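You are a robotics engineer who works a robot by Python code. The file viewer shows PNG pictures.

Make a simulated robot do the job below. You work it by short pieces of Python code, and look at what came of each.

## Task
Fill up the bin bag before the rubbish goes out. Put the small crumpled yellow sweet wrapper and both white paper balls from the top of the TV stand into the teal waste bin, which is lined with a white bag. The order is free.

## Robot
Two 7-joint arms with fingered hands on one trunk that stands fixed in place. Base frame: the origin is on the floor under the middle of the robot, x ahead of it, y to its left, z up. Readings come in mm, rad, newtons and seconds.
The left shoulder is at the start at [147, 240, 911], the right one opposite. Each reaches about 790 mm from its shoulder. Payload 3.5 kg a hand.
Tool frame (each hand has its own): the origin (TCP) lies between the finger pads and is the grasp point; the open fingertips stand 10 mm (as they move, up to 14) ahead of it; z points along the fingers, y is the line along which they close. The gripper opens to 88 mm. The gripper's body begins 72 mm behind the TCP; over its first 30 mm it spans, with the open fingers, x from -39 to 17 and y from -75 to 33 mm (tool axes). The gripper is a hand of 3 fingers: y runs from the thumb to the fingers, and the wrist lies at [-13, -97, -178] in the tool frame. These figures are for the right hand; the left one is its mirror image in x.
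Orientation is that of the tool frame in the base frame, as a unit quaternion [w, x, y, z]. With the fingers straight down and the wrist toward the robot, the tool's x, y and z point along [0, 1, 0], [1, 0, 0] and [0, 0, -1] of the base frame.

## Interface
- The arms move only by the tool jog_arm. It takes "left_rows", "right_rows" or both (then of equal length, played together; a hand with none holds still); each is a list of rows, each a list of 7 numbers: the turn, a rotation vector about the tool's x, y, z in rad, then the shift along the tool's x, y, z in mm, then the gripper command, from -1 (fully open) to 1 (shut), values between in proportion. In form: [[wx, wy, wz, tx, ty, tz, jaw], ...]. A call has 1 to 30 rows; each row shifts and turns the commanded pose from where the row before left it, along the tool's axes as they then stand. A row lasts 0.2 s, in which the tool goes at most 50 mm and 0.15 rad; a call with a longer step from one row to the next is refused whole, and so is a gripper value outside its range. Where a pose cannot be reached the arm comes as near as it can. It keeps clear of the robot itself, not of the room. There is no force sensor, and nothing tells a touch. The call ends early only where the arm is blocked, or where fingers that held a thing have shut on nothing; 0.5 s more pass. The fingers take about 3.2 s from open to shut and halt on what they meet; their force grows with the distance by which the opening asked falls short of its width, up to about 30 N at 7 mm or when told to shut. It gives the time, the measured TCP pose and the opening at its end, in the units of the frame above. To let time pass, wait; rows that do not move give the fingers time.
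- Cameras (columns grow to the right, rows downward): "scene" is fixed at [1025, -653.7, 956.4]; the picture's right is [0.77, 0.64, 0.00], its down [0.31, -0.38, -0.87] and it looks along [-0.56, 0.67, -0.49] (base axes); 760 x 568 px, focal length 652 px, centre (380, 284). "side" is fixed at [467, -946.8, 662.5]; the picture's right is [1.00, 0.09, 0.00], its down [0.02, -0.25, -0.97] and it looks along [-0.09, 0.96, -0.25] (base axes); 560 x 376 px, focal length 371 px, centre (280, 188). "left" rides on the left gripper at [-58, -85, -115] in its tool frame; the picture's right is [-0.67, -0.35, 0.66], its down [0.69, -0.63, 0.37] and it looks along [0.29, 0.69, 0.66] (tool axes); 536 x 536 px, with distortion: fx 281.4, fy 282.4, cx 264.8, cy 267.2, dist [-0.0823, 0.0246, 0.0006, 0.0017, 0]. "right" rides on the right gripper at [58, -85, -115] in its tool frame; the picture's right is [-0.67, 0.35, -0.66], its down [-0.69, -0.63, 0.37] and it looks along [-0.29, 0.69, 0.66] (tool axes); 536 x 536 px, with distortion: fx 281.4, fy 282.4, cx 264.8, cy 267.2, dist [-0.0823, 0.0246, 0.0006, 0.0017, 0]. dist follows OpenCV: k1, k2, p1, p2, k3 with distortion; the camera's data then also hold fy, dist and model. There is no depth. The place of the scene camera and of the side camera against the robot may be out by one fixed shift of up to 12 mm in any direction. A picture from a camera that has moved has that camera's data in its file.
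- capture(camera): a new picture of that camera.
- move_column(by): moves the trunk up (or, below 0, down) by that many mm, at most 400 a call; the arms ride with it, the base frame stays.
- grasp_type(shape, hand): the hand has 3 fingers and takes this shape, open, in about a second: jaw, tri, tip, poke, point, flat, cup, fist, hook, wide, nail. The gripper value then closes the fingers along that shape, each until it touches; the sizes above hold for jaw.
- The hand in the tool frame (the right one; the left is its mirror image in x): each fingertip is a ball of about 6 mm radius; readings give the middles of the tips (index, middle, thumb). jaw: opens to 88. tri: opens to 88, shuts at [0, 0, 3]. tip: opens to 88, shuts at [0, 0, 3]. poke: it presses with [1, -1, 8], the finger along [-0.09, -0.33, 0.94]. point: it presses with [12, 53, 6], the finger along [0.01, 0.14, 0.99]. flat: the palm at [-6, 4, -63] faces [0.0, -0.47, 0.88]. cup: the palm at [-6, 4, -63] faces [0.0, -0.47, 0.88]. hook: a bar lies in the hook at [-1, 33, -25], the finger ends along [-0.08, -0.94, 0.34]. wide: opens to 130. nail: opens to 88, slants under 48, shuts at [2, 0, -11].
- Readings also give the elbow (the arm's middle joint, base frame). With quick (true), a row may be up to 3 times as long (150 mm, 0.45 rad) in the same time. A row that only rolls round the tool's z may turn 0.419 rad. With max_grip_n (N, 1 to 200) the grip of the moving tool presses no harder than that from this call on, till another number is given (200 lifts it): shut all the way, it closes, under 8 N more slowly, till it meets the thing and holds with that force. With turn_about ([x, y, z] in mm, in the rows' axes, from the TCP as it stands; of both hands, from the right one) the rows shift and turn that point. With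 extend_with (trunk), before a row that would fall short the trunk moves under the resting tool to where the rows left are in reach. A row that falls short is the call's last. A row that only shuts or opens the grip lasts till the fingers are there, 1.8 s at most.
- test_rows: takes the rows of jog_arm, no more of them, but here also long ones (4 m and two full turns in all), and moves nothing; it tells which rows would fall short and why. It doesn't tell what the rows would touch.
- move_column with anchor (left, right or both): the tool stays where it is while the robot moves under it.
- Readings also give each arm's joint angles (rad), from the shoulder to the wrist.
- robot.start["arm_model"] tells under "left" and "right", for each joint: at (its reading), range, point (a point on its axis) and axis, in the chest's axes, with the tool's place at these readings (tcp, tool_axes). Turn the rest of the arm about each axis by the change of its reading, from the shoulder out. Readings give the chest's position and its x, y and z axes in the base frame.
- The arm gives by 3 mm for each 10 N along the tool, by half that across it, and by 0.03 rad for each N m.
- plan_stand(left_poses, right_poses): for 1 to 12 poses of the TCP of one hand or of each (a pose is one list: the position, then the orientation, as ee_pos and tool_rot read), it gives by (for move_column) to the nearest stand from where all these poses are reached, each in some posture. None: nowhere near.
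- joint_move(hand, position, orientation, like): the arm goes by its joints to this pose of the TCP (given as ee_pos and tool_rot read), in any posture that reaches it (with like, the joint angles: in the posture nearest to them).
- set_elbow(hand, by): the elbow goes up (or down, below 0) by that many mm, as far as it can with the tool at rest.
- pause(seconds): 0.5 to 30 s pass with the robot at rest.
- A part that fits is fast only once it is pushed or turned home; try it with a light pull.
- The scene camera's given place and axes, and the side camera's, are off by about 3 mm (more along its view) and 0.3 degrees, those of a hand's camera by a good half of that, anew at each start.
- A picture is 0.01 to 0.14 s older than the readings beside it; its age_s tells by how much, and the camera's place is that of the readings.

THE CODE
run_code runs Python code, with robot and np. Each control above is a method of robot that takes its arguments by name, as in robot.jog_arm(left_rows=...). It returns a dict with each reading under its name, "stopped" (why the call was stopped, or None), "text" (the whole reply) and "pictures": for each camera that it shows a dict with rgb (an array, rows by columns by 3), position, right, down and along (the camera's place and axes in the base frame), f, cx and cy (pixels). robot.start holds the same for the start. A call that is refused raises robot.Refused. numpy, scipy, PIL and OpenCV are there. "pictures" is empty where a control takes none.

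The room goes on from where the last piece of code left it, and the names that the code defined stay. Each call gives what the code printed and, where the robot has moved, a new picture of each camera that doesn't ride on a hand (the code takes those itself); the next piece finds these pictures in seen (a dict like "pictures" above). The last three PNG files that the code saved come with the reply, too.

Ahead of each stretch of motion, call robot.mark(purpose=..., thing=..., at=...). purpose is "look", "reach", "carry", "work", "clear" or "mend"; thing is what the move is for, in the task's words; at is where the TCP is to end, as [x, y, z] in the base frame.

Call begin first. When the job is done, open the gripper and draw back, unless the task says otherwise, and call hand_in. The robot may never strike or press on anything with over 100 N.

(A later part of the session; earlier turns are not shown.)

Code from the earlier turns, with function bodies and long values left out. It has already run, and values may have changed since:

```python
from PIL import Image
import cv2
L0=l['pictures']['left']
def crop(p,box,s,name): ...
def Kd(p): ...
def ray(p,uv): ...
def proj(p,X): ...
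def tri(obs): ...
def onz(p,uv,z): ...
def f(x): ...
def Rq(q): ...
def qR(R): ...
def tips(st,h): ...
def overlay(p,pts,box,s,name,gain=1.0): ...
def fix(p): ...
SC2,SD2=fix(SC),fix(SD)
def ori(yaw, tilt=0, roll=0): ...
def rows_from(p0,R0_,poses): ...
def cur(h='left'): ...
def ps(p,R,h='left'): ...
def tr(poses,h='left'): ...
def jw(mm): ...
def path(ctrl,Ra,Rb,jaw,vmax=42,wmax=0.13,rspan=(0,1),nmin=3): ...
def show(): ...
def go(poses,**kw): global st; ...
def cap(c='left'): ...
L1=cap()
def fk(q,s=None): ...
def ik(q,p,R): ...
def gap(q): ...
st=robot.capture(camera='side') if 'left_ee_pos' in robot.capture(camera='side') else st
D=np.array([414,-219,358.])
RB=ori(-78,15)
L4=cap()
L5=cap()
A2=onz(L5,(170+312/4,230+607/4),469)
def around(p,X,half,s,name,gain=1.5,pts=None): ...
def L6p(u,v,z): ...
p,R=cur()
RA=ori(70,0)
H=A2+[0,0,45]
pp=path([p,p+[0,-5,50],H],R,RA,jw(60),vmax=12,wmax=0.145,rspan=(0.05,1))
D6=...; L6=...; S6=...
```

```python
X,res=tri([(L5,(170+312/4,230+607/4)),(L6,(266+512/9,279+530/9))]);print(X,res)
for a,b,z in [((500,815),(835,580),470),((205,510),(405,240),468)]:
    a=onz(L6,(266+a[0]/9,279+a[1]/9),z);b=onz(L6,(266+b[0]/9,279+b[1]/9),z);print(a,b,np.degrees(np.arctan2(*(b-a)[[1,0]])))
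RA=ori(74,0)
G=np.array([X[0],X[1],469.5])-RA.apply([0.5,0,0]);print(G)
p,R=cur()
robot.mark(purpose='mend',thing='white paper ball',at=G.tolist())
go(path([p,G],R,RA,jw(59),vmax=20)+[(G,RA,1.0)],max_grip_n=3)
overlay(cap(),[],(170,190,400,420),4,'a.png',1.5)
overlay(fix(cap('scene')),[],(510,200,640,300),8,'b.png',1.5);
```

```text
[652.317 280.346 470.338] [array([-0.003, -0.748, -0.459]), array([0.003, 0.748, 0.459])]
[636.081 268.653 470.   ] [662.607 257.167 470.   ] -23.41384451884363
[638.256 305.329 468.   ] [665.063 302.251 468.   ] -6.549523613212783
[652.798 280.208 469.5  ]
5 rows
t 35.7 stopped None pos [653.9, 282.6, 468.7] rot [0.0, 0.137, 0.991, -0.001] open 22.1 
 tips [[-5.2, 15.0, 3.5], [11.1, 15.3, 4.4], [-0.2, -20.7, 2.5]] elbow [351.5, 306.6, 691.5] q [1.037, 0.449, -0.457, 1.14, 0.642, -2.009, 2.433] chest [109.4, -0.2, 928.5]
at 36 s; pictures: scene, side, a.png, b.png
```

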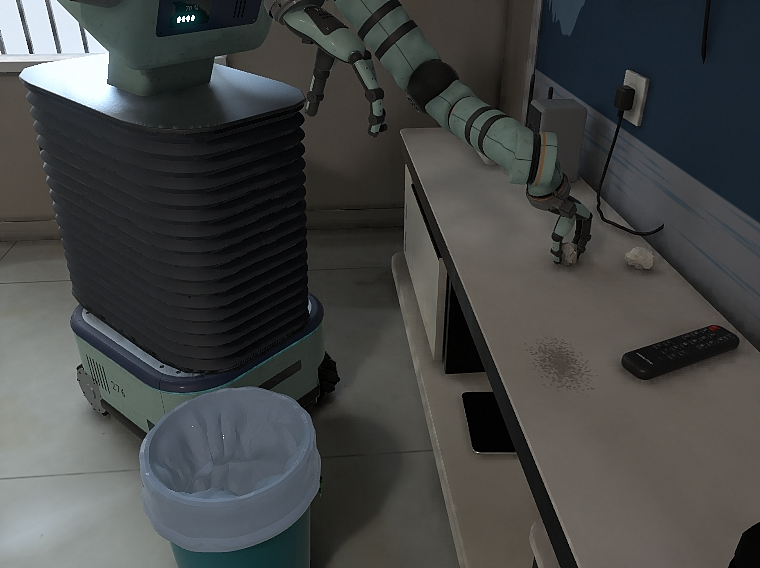

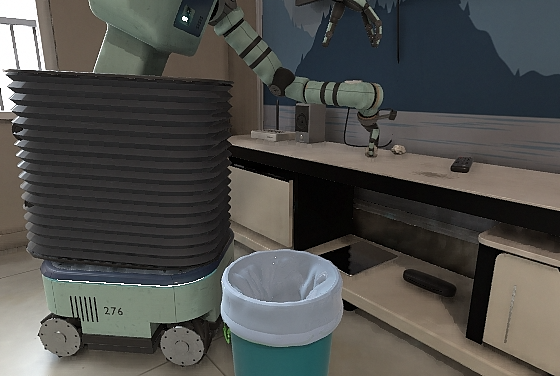

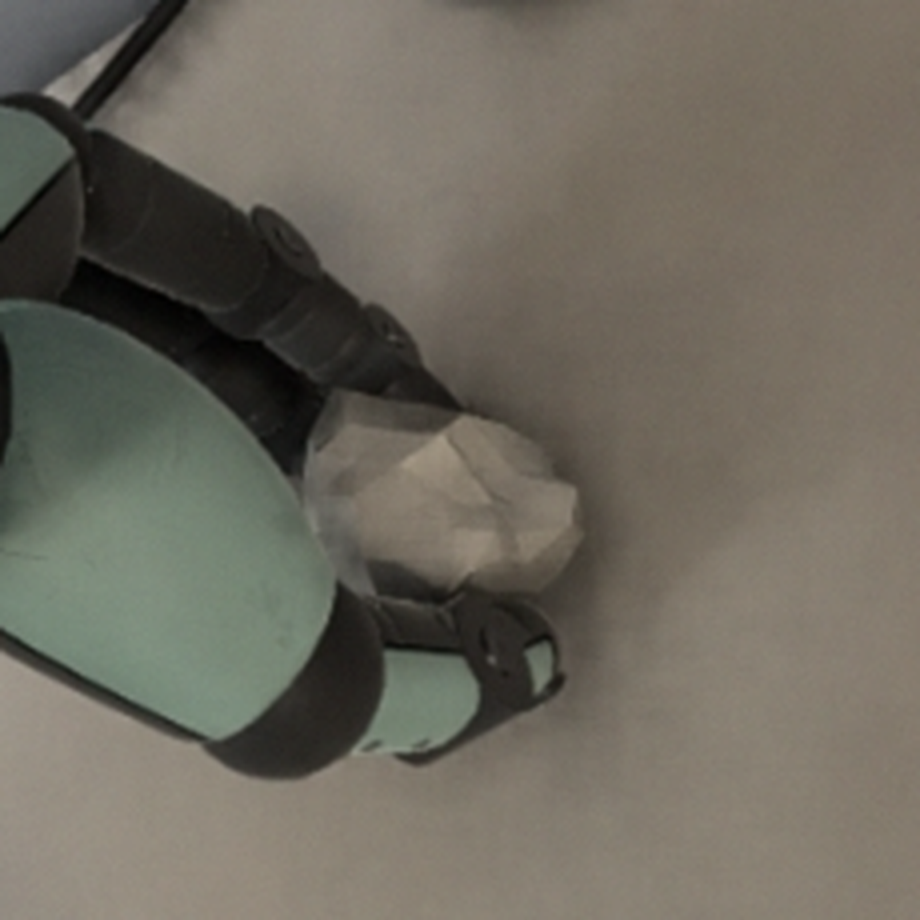

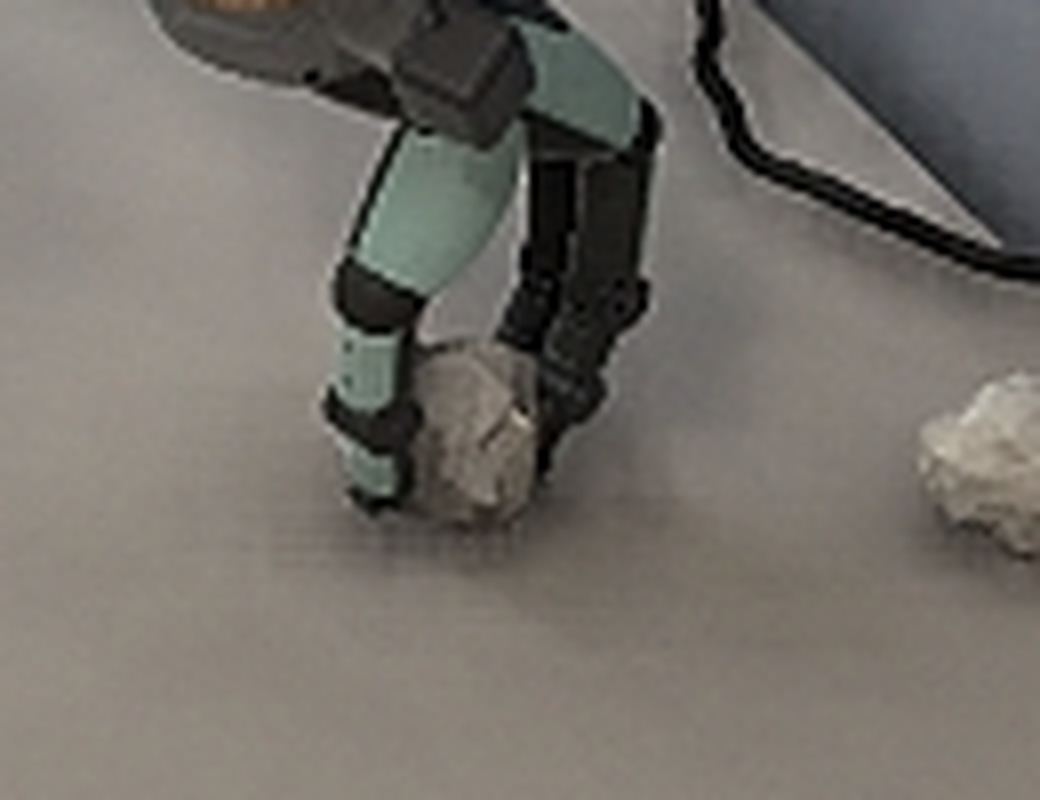

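```python
robot.mark(purpose='carry',thing='white paper ball',at=D.tolist())
p,R=cur()
go(path([p,p+[0,0,50],[622,185,528]],R,ori(5,2),1.0,vmax=25,wmax=0.145,rspan=(0.03,1)))
L7=cap()
overlay(L7,[],(0,0,536,536),2,'a.png',1.5)
around(fix(cap('scene')),cur()[0],50,9,'b.png',pts=[]);
```

```text
14 rows
t 38.8 stopped None pos [621.1, 182.3, 528.8] rot [0.01, 0.675, 0.738, 0.015] open 21.8 
 tips [[-5.0, 14.1, 3.2], [10.4, 14.4, 4.4], [0.8, -18.9, 2.1]] elbow [328.0, 405.2, 726.2] q [0.963, 0.815, -0.775, 1.775, 0.707, -1.468, 1.559] chest [109.3, -0.0, 928.4]
b.png (473, 190, 573, 290) 9
at 39 s; pictures: scene, side, a.png, b.png
```

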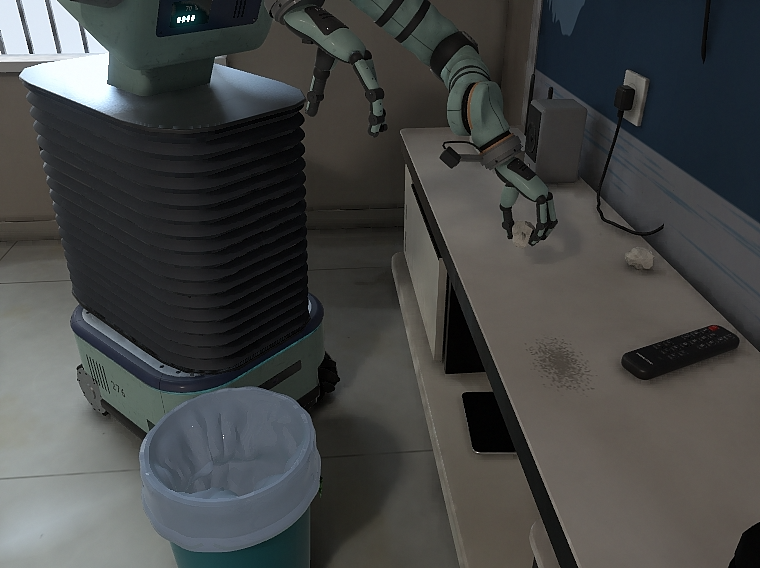

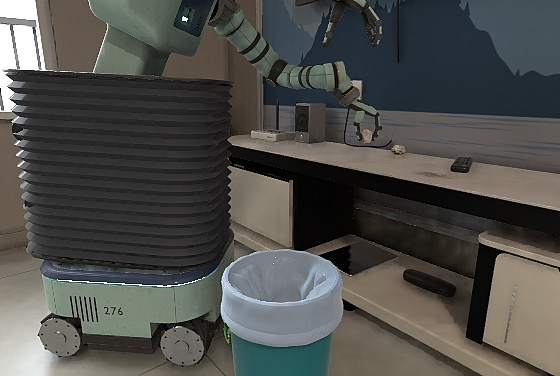

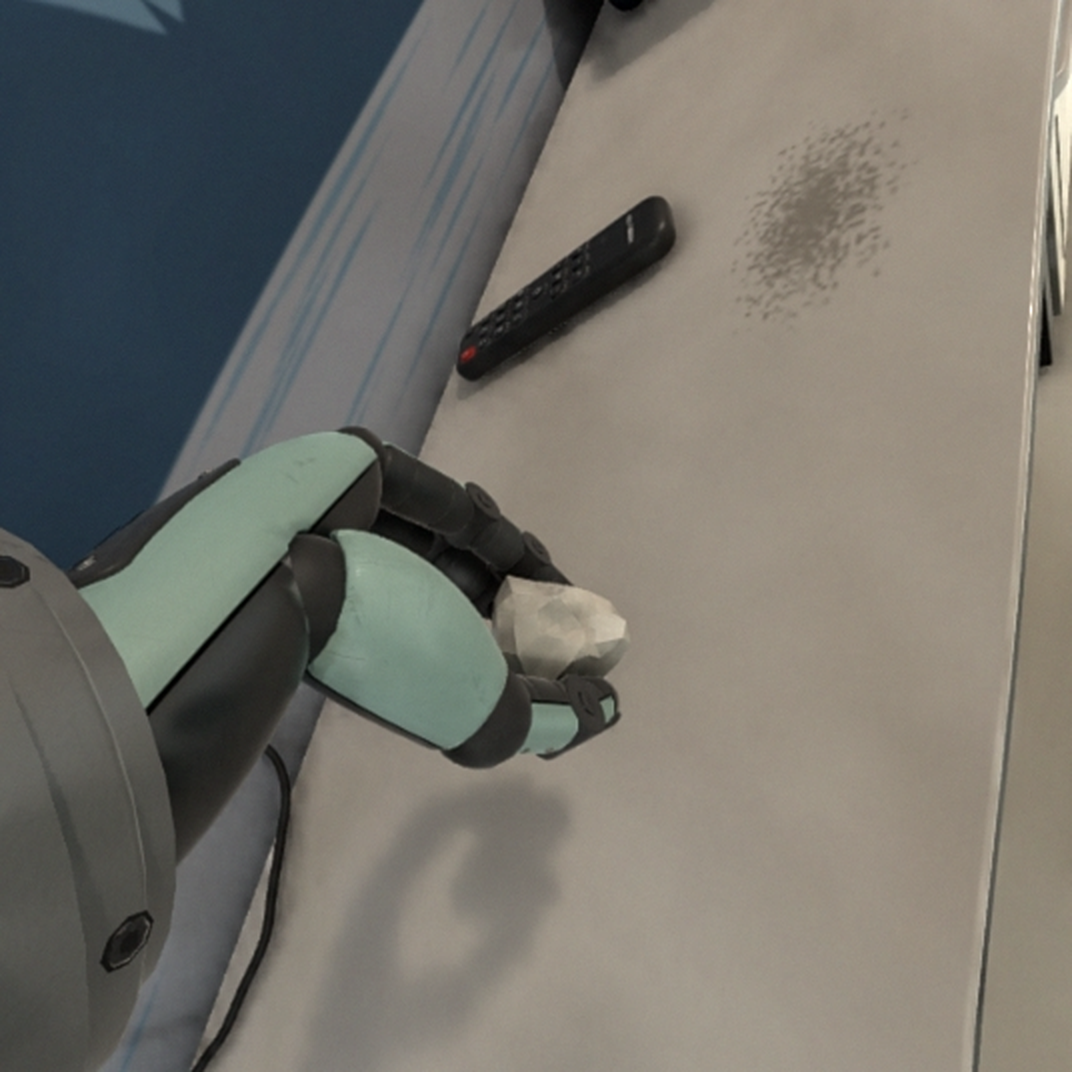

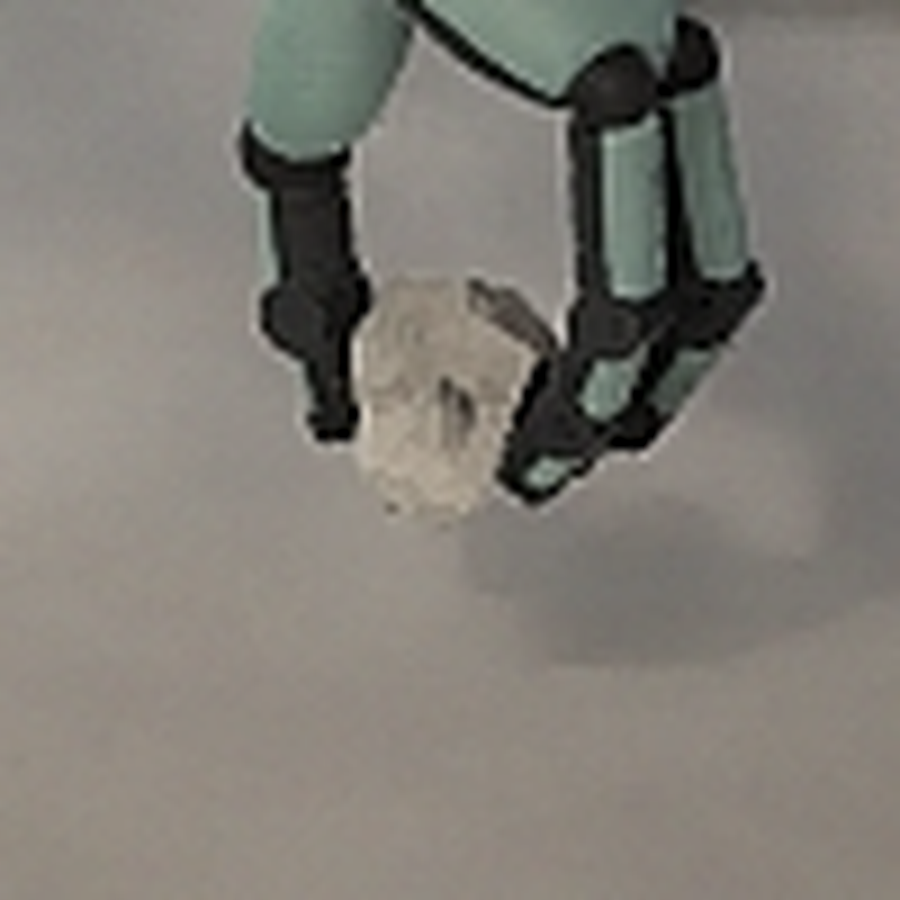

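```python
p,R=cur()
ok=go(path([p,[575,50,545],[435,-195,485],D],R,RB,1.0,wmax=0.145))
print('gap',gap(st['left_joint angles']))
if ok and np.linalg.norm(cur()[0]-D)<10 and st['left_opening']>10:
    robot.mark(purpose='clear',thing='white paper ball',at=cur()[0].tolist())
    st=robot.jog_arm(left_rows=[[0,0,0,0,0,0,jw(60)]]);show()
overlay(cap(),[],(0,0,536,536),2,'a.png',1.2);
overlay(cap('right'),[],(0,390,200,536),6,'b.png',1.5);
```

```text
16 rows
t 43.2 stopped None pos [411.9, -216.8, 360.5] rot [0.133, 0.986, 0.1, 0.011] open 21.8 
 tips [[-5.0, 14.1, 3.2], [10.4, 14.4, 4.4], [0.8, -18.9, 2.1]] elbow [334.7, 143.9, 688.0] q [1.227, -0.042, -1.653, 0.806, 0.309, -0.072, 0.674] chest [109.0, -0.3, 930.0]
gap 62.52532807145529
t 44.6 stopped None pos [412.0, -216.6, 360.7] rot [0.133, 0.986, 0.1, 0.011] open 60.3 
 tips [[-4.5, 36.2, 3.2], [10.5, 35.3, 3.1], [0.1, -37.5, 2.3]] elbow [338.1, 141.3, 687.8] q [1.227, -0.04, -1.653, 0.808, 0.309, -0.072, 0.674] chest [109.0, -0.3, 930.0]
at 45 s; pictures: scene, side, a.png, b.png
```

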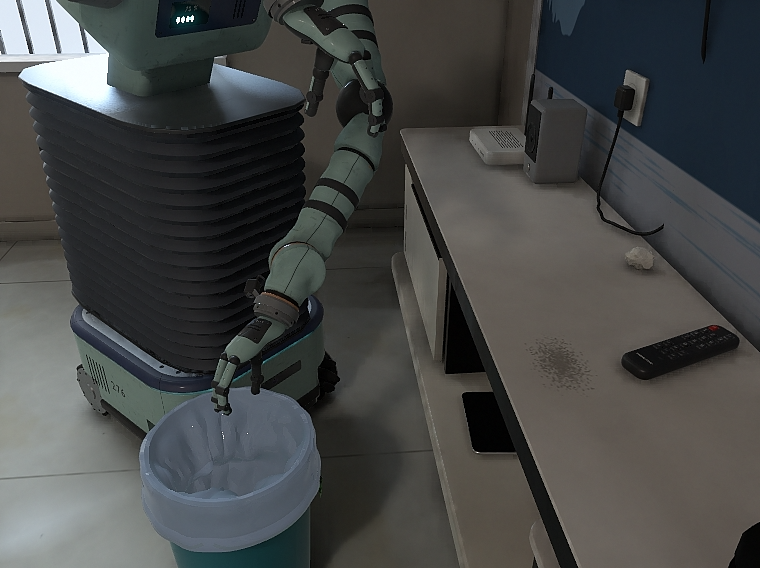

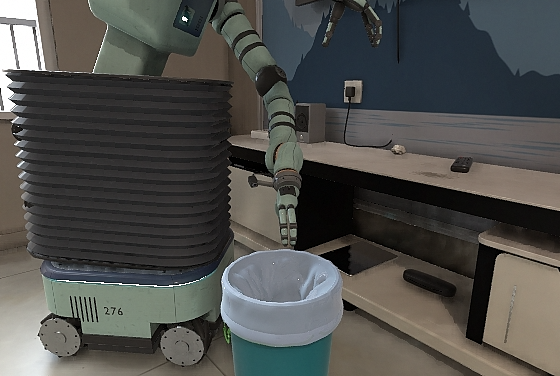

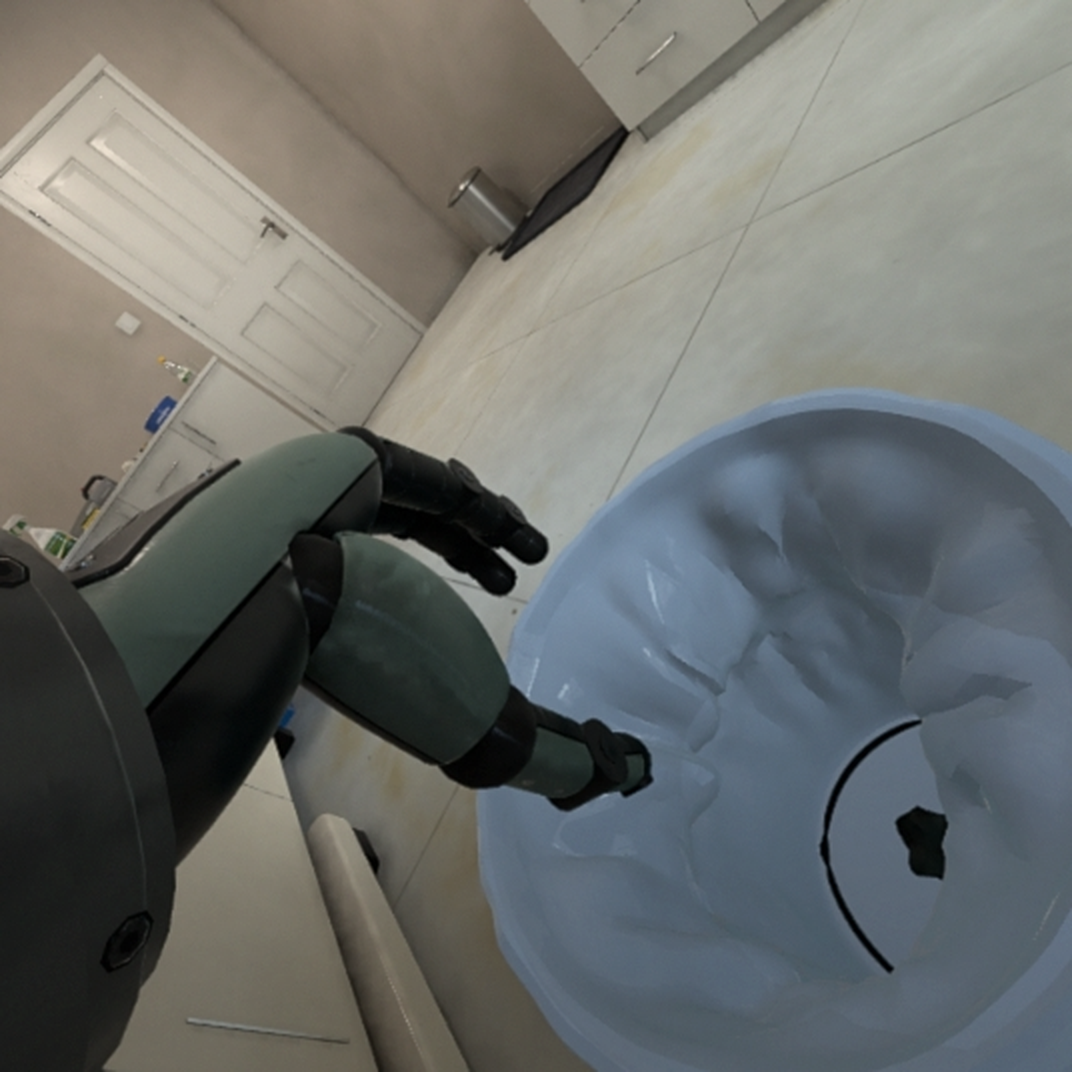

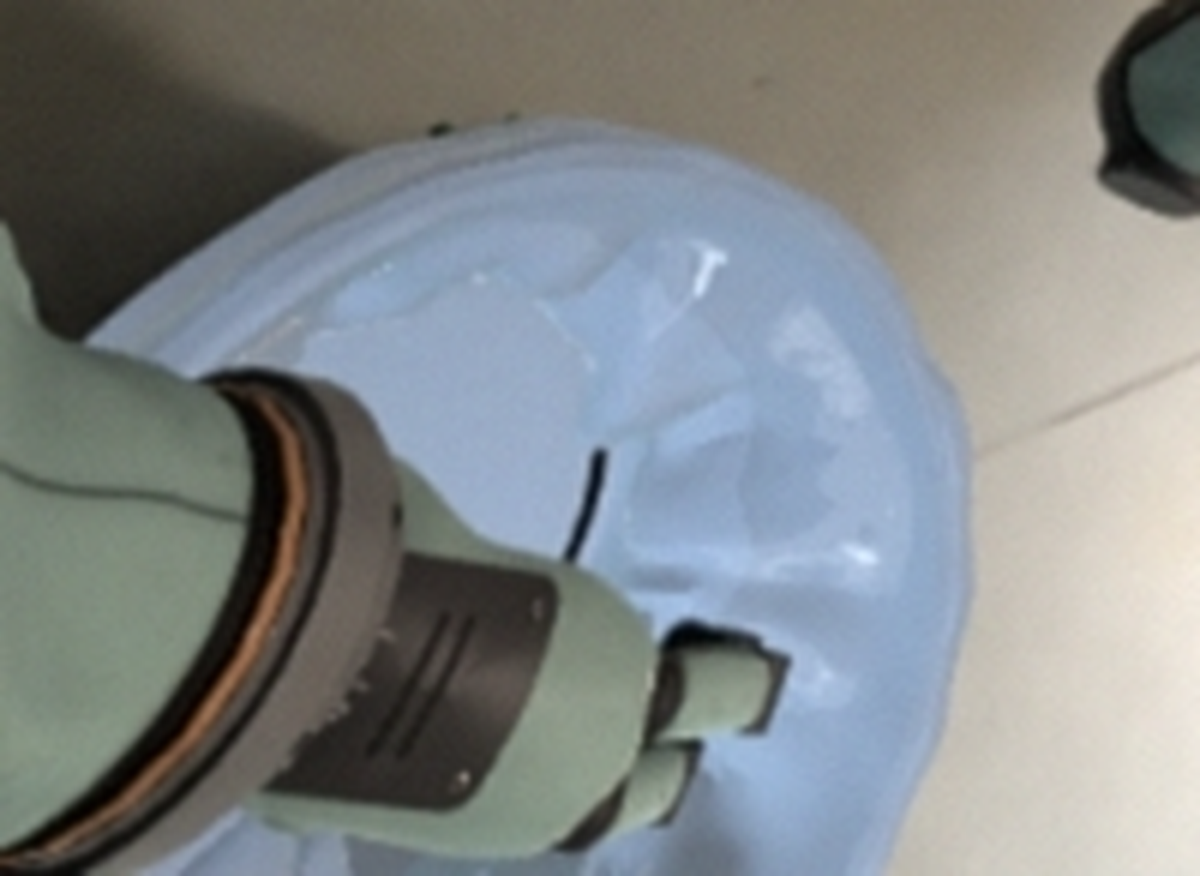

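```python
B=np.array([749,346,468.5])
print(proj(L6,B))
a=around(L6,B,60,6,None);b=around(L1,B,36,10,None);Image.fromarray(np.hstack([a,b])).save('a.png')
a=around(L0,B,20,18,None);b=around(SC2,B,20,18,None);Image.fromarray(np.hstack([a,b])).save('b.png')
around(SD2,B,12,30,'c.png',1.2);
```

```text
[[327.012 192.328]]
None (267, 132, 387, 252) 6
None (112, 386, 184, 458) 10
None (279, 237, 319, 277) 18
None (620, 242, 660, 282) 18
c.png (385, 137, 409, 161) 30
at 45 s; pictures: a.png, b.png, c.png
```

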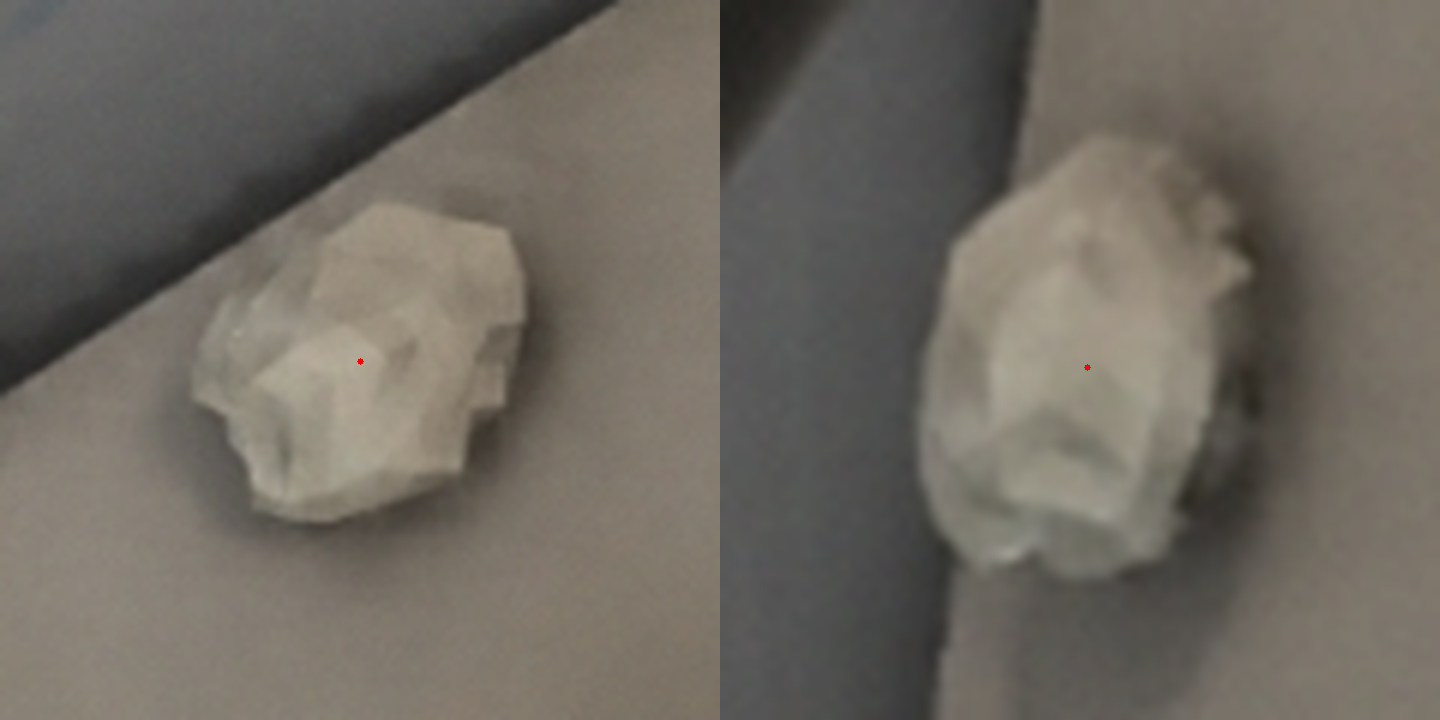

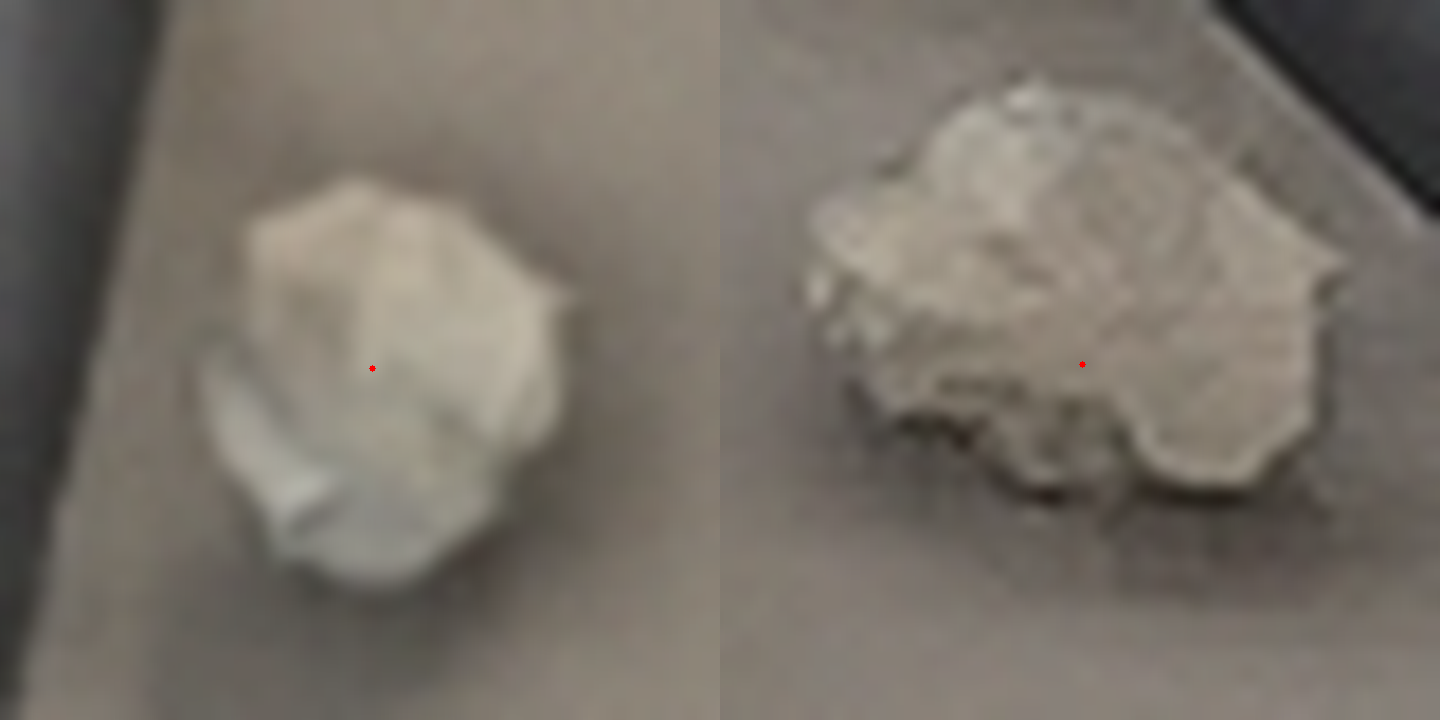

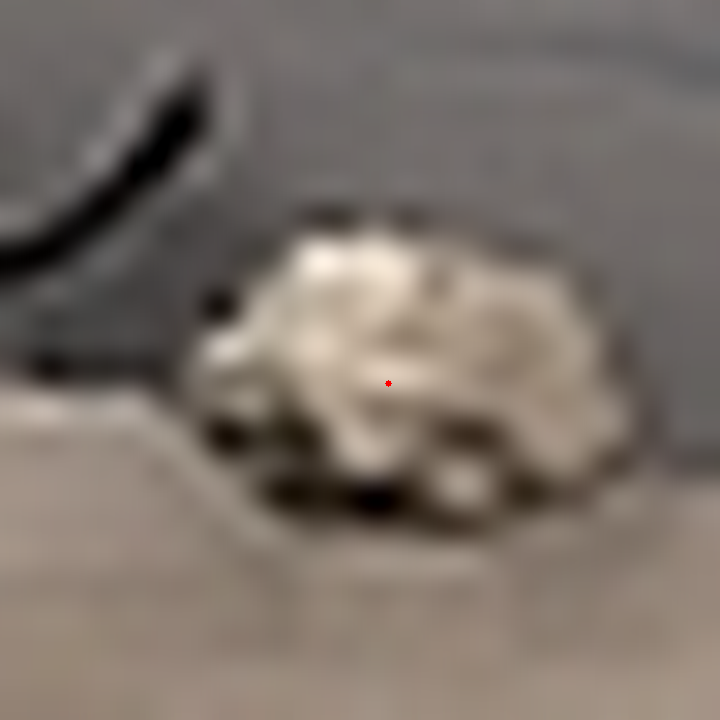

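```python
sil=[(L6,(267,132),6,0,[(385,203),(505,228),(526,280),(524,330),(503,405),(462,470),(325,522),(255,505),(195,400),(198,345),(225,298),(320,238)]),
(L1,(112,386),10,720,[(1100,135),(1170,147),(1230,210),(1255,270),(1255,400),(1238,470),(1165,555),(1085,580),(985,568),(935,525),(918,420),(950,245)]),
(L0,(279,237),18,0,[(355,175),(460,205),(575,295),(560,420),(495,525),(400,588),(340,585),(275,555),(205,430),(198,360),(245,225)]),
(SC2,(620,242),18,720,[(1030,85),(1150,100),(1250,170),(1345,262),(1312,420),(1240,487),(1045,490),(900,425),(850,385),(805,290),(815,205),(950,110)]),
(SD2,(385,137),30,0,[(310,235),(400,225),(560,265),(635,420),(580,500),(470,530),(280,505),(205,440),(190,370)])]
g=np.stack(np.meshgrid(np.arange(-32,33),np.arange(-32,33),np.arange(-25,26),indexing='ij'),-1).reshape(-1,3).astype(float)
keep=np.ones(len(g),bool);cons=[]
for p,o,s,dx,pts in sil:
    uv=(np.array(pts,float)-[dx,0])/s+o
    uv+=proj(p,B)[0]-(uv.min(0)+uv.max(0))/2
    rs=np.array([ray(p,u)[1] for u in uv]);c=p['position']
    for i in range(len(rs)):
        n=np.cross(rs[i],rs[(i+1)%len(rs)]);n/=np.linalg.norm(n);d=n@(c-B)
        if d<0:n,d=-n,-d
        keep&=g@n<=d;cons.append((n,d))
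V=g[keep];print(V.mean(0),V.min(0),V.max(0))
for yaw in range(-45,135,15):
    d=V[:,:2]@[np.cos(np.radians(yaw)),np.sin(np.radians(yaw))];print(yaw,round(np.ptp(d),1),end='; ')
ims=[]
for z in (-8,-3,3):
    m=keep.reshape(65,65,51)[:,:,25+z].T[::-1]
    ims.append(cv2.resize((m*200).astype(np.uint8),None,fx=6,fy=6,interpolation=cv2.INTER_NEAREST))
Image.fromarray(np.hstack(ims)).save('a.png')
print('\nedge',[onz(L6,(267+u/6,132+v/6),452)[:2].sum() for u,v in[(0,395),(620,0)]])
print('cable end',tri([(L1,(87,503)),(L4,(117.5,453)),(L0,(258,293)),(SD2,(391.5,140))]))
print('wall mark',tri([(L1,(70,502.5)),(L4,(97,450)),(SD2,(392.5,134.3))]))
for yaw in (15,30,45,60,75):
  for t,ro in ((0,0),(8,0),(5,10),(5,-10),(5,-20)):
    Q=ori(yaw,t,ro);q=[0.963, 0.815, -0.775, 1.775, 0.707, -1.468, 1.559]
    q,e=ik(q,B+[-50,0,30],Q);q,e=ik(q,B,Q)
    print(yaw,t,ro,Q.apply([0,0,1]),'q4 %.2f e %.1f'%(q[3],e),tr([([560,60,540],ori(-20),0),(B+[-10,0,45],Q,0),(B,Q,0)])[:110])
```

```text
[ 0.466  0.757 -0.81 ] [-23. -23. -21.] [23. 27. 20.]
-45 43.8; -30 46.2; -15 47.1; 0 46.0; 15 44.9; 30 52.1; 45 56.6; 60 58.3; 75 56.1; 90 50.0; 105 42.8; 120 43.3; 
edge [np.float64(1174.8226099689587), np.float64(1175.1643488418763)]
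cable end (array([744.763, 451.986, 488.608]), [array([-0.558,  0.016, -0.792]), array([ 0.299, -1.295, -1.867]), array([1.779, 0.913, 2.169]), array([-1.52 ,  0.366,  0.49 ])])
wall mark (array([748.008, 451.621, 508.112]), [array([-0.139,  0.804,  1.659]), array([ 0.428, -0.778, -0.902]), array([-0.289, -0.025, -0.757])])
15 0 0 [ 0.  0. -1.] q4 0.74 e 0.0 every row is in reach
15 8 0 [ 0.134  0.036 -0.99 ] q4 0.88 e 0.0 every row is in reach
15 5 10 [ 0.038  0.19  -0.981] q4 0.81 e 0.0 every row is in reach
15 5 -10 [ 0.128 -0.146 -0.981] q4 0.82 e 0.0 every row is in reach
15 5 -20 [ 0.168 -0.309 -0.936] q4 0.74 e 0.0 every row is in reach
30 0 0 [ 0.  0. -1.] q4 0.72 e 0.0 every row is in reach
30 8 0 [ 0.121  0.07  -0.99 ] q4 0.85 e 0.0 every row is in reach
30 5 10 [-0.012  0.193 -0.981] q4 0.67 e 0.0 every row is in reach
30 5 -10 [ 0.161 -0.107 -0.981] q4 0.87 e 0.0 every row is in reach
30 5 -20 [ 0.242 -0.255 -0.936] q4 0.89 e 0.0 every row is in reach
45 0 0 [ 0.  0. -1.] q4 0.59 e 0.0 every row is in reach
45 8 0 [ 0.098  0.098 -0.99 ] q4 0.71 e 0.0 every row is in reach
45 5 10 [-0.062  0.183 -0.981] q4 0.19 e 0.6 every row is in reach
45 5 -10 [ 0.183 -0.062 -0.981] q4 0.84 e 0.0 every row is in reach
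45 5 -20 [ 0.3   -0.184 -0.936] q4 0.93 e 0.0 every row is in reach
60 0 0 [ 0.  0. -1.] q4 0.22 e 2.6 every row is in reach
60 8 0 [ 0.07   0.121 -0.99 ] q4 0.32 e 0.0 every row is in reach
60 5 10 [-0.107  0.161 -0.981] q4 0.25 e 28.2 left hand would fall short: row 3 (row 3: the arm is stretched; short by 31.0 mm and 0.0 rad; no clear posture
60 5 -10 [ 0.193 -0.012 -0.981] q4 0.71 e 0.0 every row is in reach
60 5 -20 [ 0.337 -0.1   -0.936] q4 0.87 e 0.0 every row is in reach
75 0 0 [ 0.  0. -1.] q4 0.27 e 26.8 left hand would fall short: row 3 (row 3: the arm is stretched; short by 28.0 mm and 0.0 rad; no clear posture
75 8 0 [ 0.036  0.134 -0.99 ] q4 0.33 e 30.9 left hand would fall short: row 3 (row 3: the arm is stretched; short by 29.0 mm and 0.0 rad; no clear posture
75 5 10 [-0.146  0.128 -0.981] q4 0.80 e 94.6 left hand would fall short: row 2, 3 (row 2: the arm is stretched; short by 16.0 mm and 0.087 rad; no clear po
75 5 -10 [ 0.19   0.038 -0.981] q4 0.32 e 0.0 every row is in reach
75 5 -20 [ 0.352 -0.009 -0.936] q4 0.71 e 0.0 every row is in reach
at 45 s; pictures: scene, side, a.png
```

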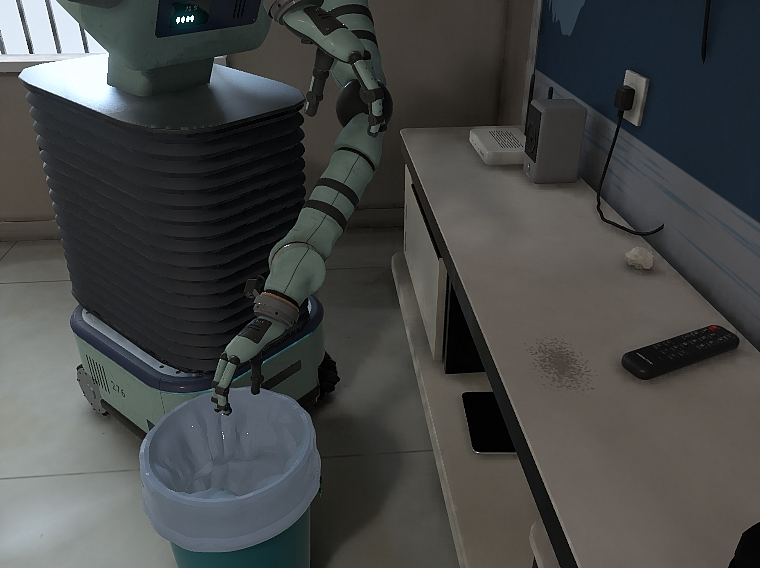

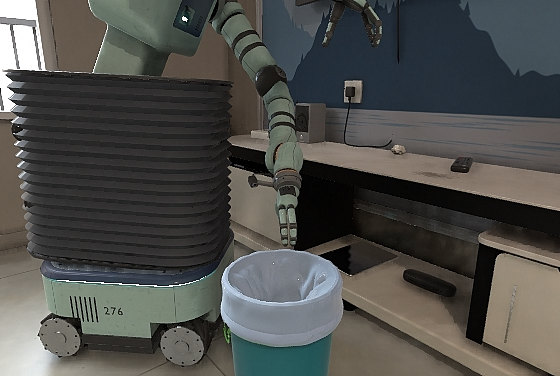

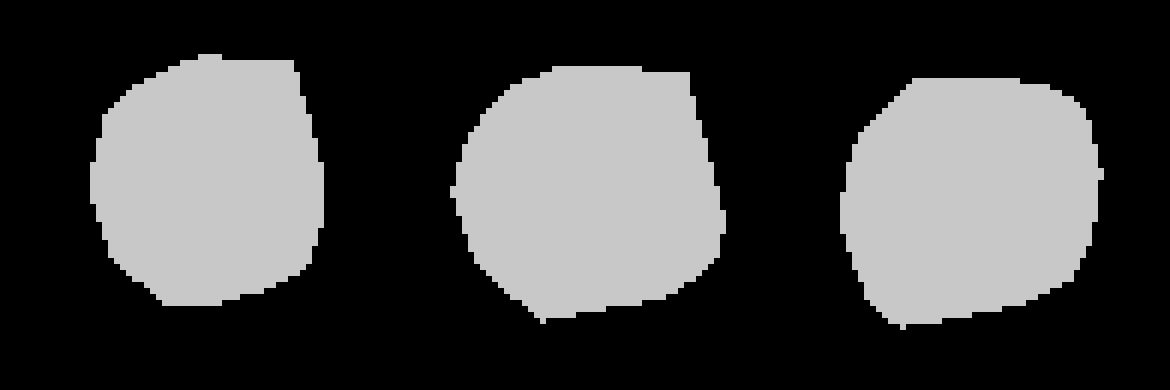

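```python
RC=ori(8,3);GB=np.array([749,345.5,467.5]);H=GB+[-5,-3,42]
robot.mark(purpose='reach',thing='second white paper ball',at=GB.tolist())
p,R=cur()
pp=path([p,[450,-180,510],[640,160,590],H+[-10,-15,50],H],R,RC,jw(66),rspan=(0.05,0.95))
q=st['left_joint angles']
for a,Q,_ in pp:
    q,e=ik(q,a,Q);print(a.round(),round(gap(q)),end=' | ')
if go(pp):
    L8=cap()
    overlay(L8,[B,*tips(st,'left')],(0,0,536,536),2,'a.png',1.5);
    a=around(fix(cap('scene')),B+[0,0,30],45,8,None,pts=[B,*tips(st,'left')]);b=around(fix(cap('side')),B+[0,0,30],24,15,None,1.2,pts=[B,*tips(st,'left')])
    Image.fromarray(np.hstack([a,b])).save('b.png')
    overlay(cap('right'),[],(0,390,200,536),6,'c.png',1.5);
```

```text
[ 414. -214.  368.] 68 | [ 422. -205.  390.] 90 | [ 438. -182.  420.] 117 | [ 455. -155.  444.] 138 | [ 474. -125.  465.] 153 | [493. -93. 482.] 163 | [512. -61. 497.] 171 | [532. -27. 510.] 181 | [552.   7. 521.] 187 | [572.  41. 530.] 192 | [592.  76. 538.] 196 | [612. 111. 544.] 200 | [632. 147. 548.] 203 | [652. 182. 551.] 206 | [673. 218. 551.] 208 | [693. 253. 549.] 210 | [713. 289. 544.] 210 | [732. 322. 531.] 209 | [742. 339. 517.] 206 | [744. 342. 510.] 205 | 20 rows
t 49.5 stopped None pos [742.2, 343.1, 511.3] rot [0.017, 0.655, 0.755, 0.022] open 66.0 
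 tips [[-4.9, 38.5, 3.5], [10.4, 37.8, 3.0], [0.2, -39.8, 3.4]] elbow [377.7, 415.1, 804.0] q [1.278, 0.974, -1.101, 1.086, 0.946, -0.735, 1.107] chest [107.9, -0.4, 929.6]
None (598, 200, 688, 290) 8
None (374, 116, 422, 164) 15
at 49 s; pictures: scene, side, a.png, b.png, c.png
```

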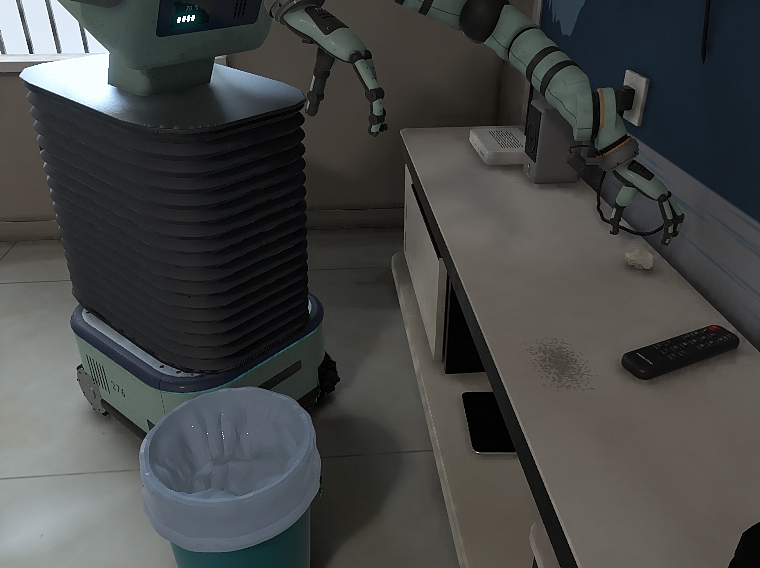

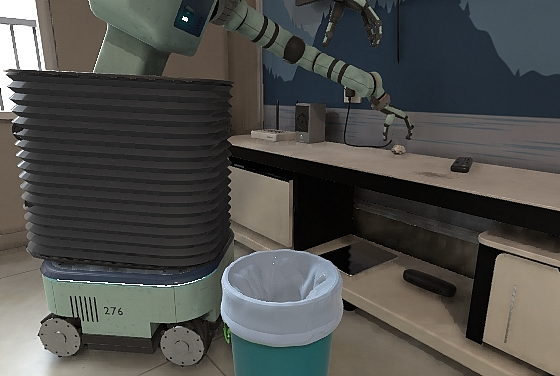

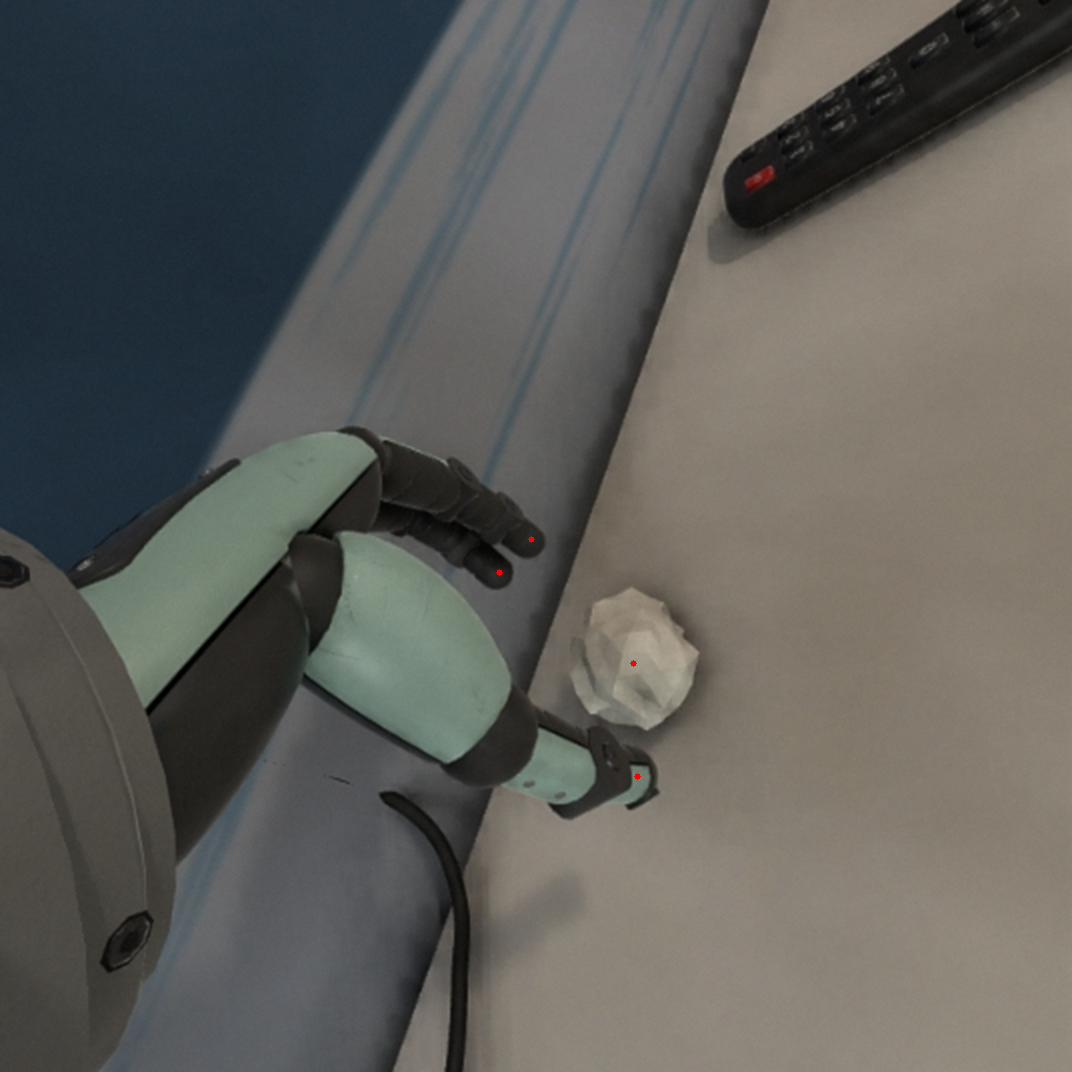

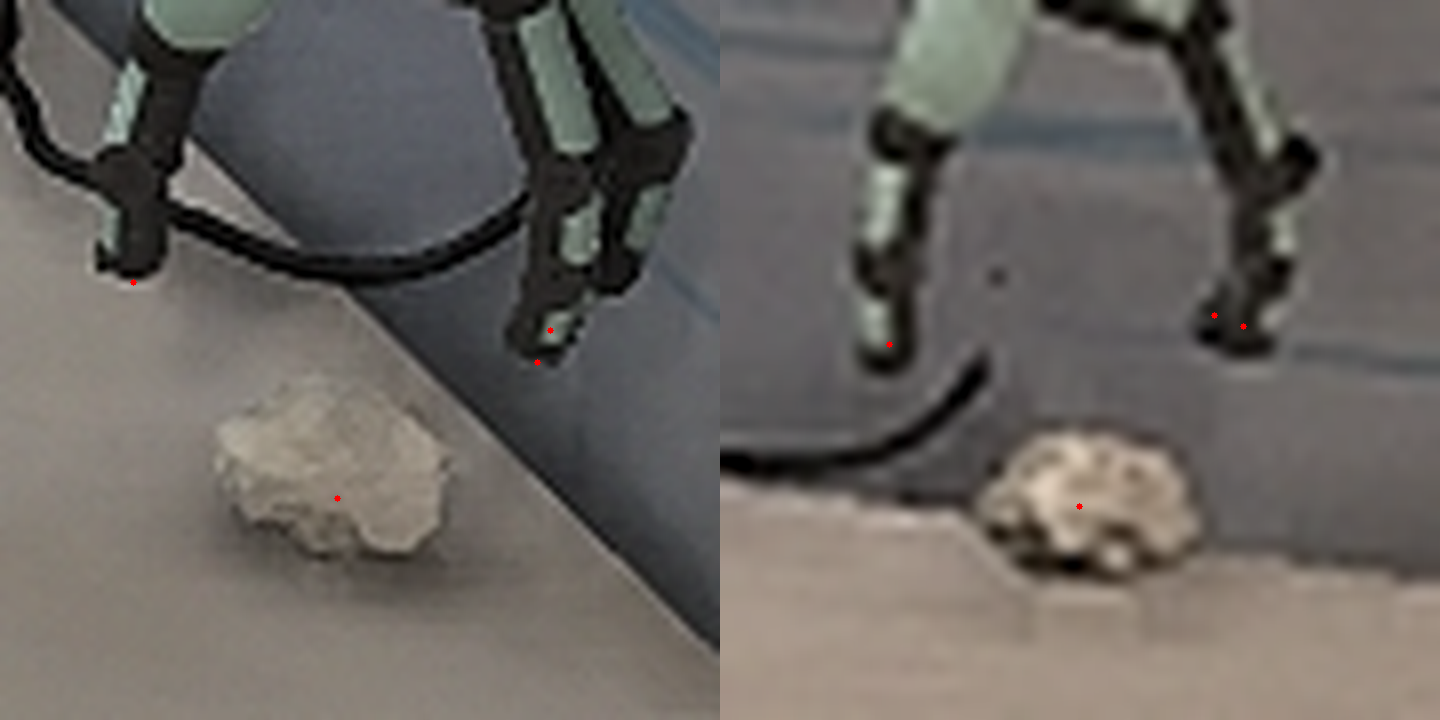

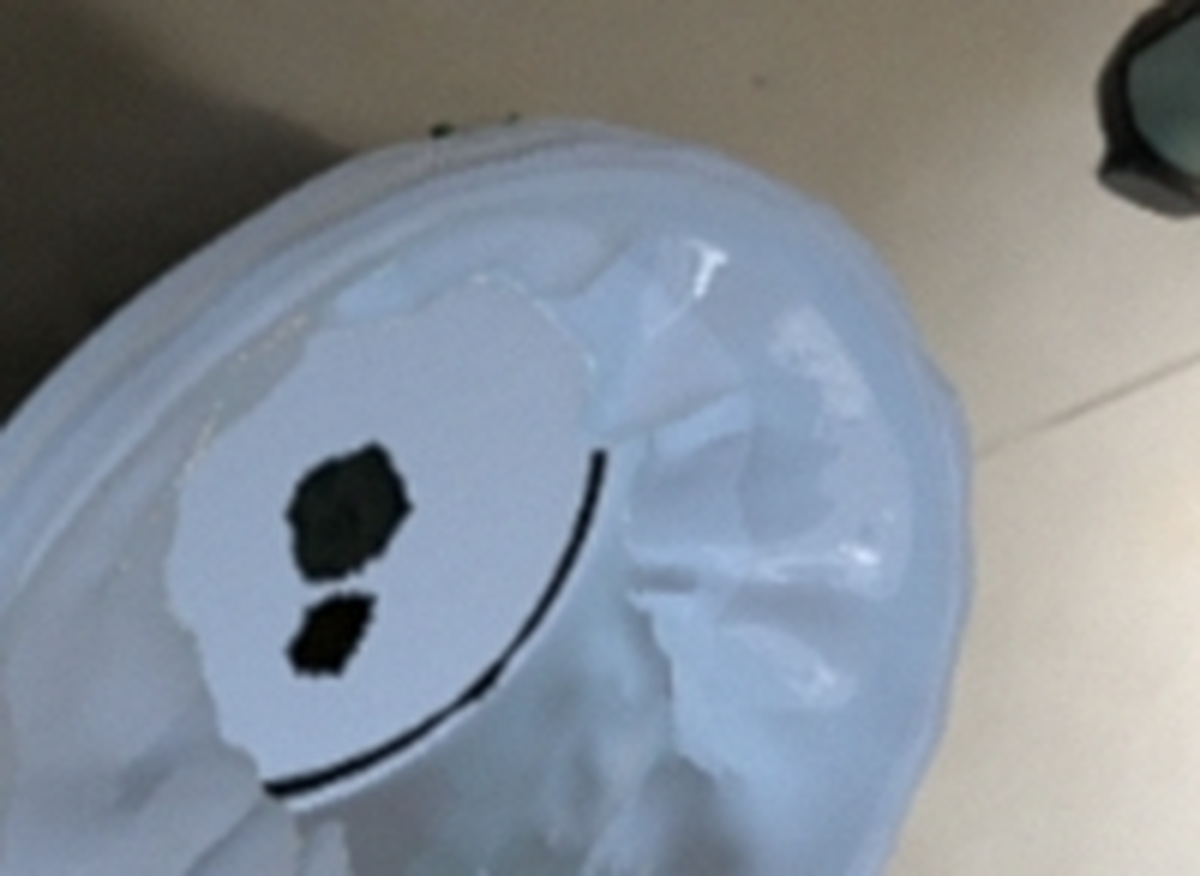

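```python
X,res=tri([(L8,(634/2,661/2)),(L6,(267+362/6,132+362/6)),(L1,(149,421.7))]);print(X,res)
p,R=cur();GB=np.array([X[0]-0.5,X[1]-0.5,468.]);print(GB)
robot.mark(purpose='reach',thing='second white paper ball',at=GB.tolist())
go(path([p,GB+[0,0,25],GB],R,RC,jw(66),vmax=20)+[(GB,RC,1.0)],max_grip_n=2.5)
overlay(cap(),[],(170,190,400,420),4,'a.png',1.5)
around(fix(cap('scene')),GB+[0,0,20],50,9,'b.png',pts=[]);
```

```text
[749.168 345.184 468.884] [array([-0.12 , -0.144, -0.137]), array([ 0.256, -0.105,  0.006]), array([-0.135,  0.248,  0.131])]
[748.668 344.684 468.   ]
5 rows
t 53.4 stopped None pos [747.4, 343.9, 466.9] rot [0.016, 0.656, 0.755, 0.021] open 31.0 
 tips [[-5.2, 20.6, 3.2], [8.6, 19.0, 3.5], [-0.2, -25.8, 2.8]] elbow [387.8, 385.6, 776.2] q [1.276, 0.843, -1.117, 0.853, 0.941, -0.599, 0.986] chest [108.0, -0.4, 929.6]
b.png (592, 201, 692, 301) 9
at 53 s; pictures: scene, side, a.png, b.png
```

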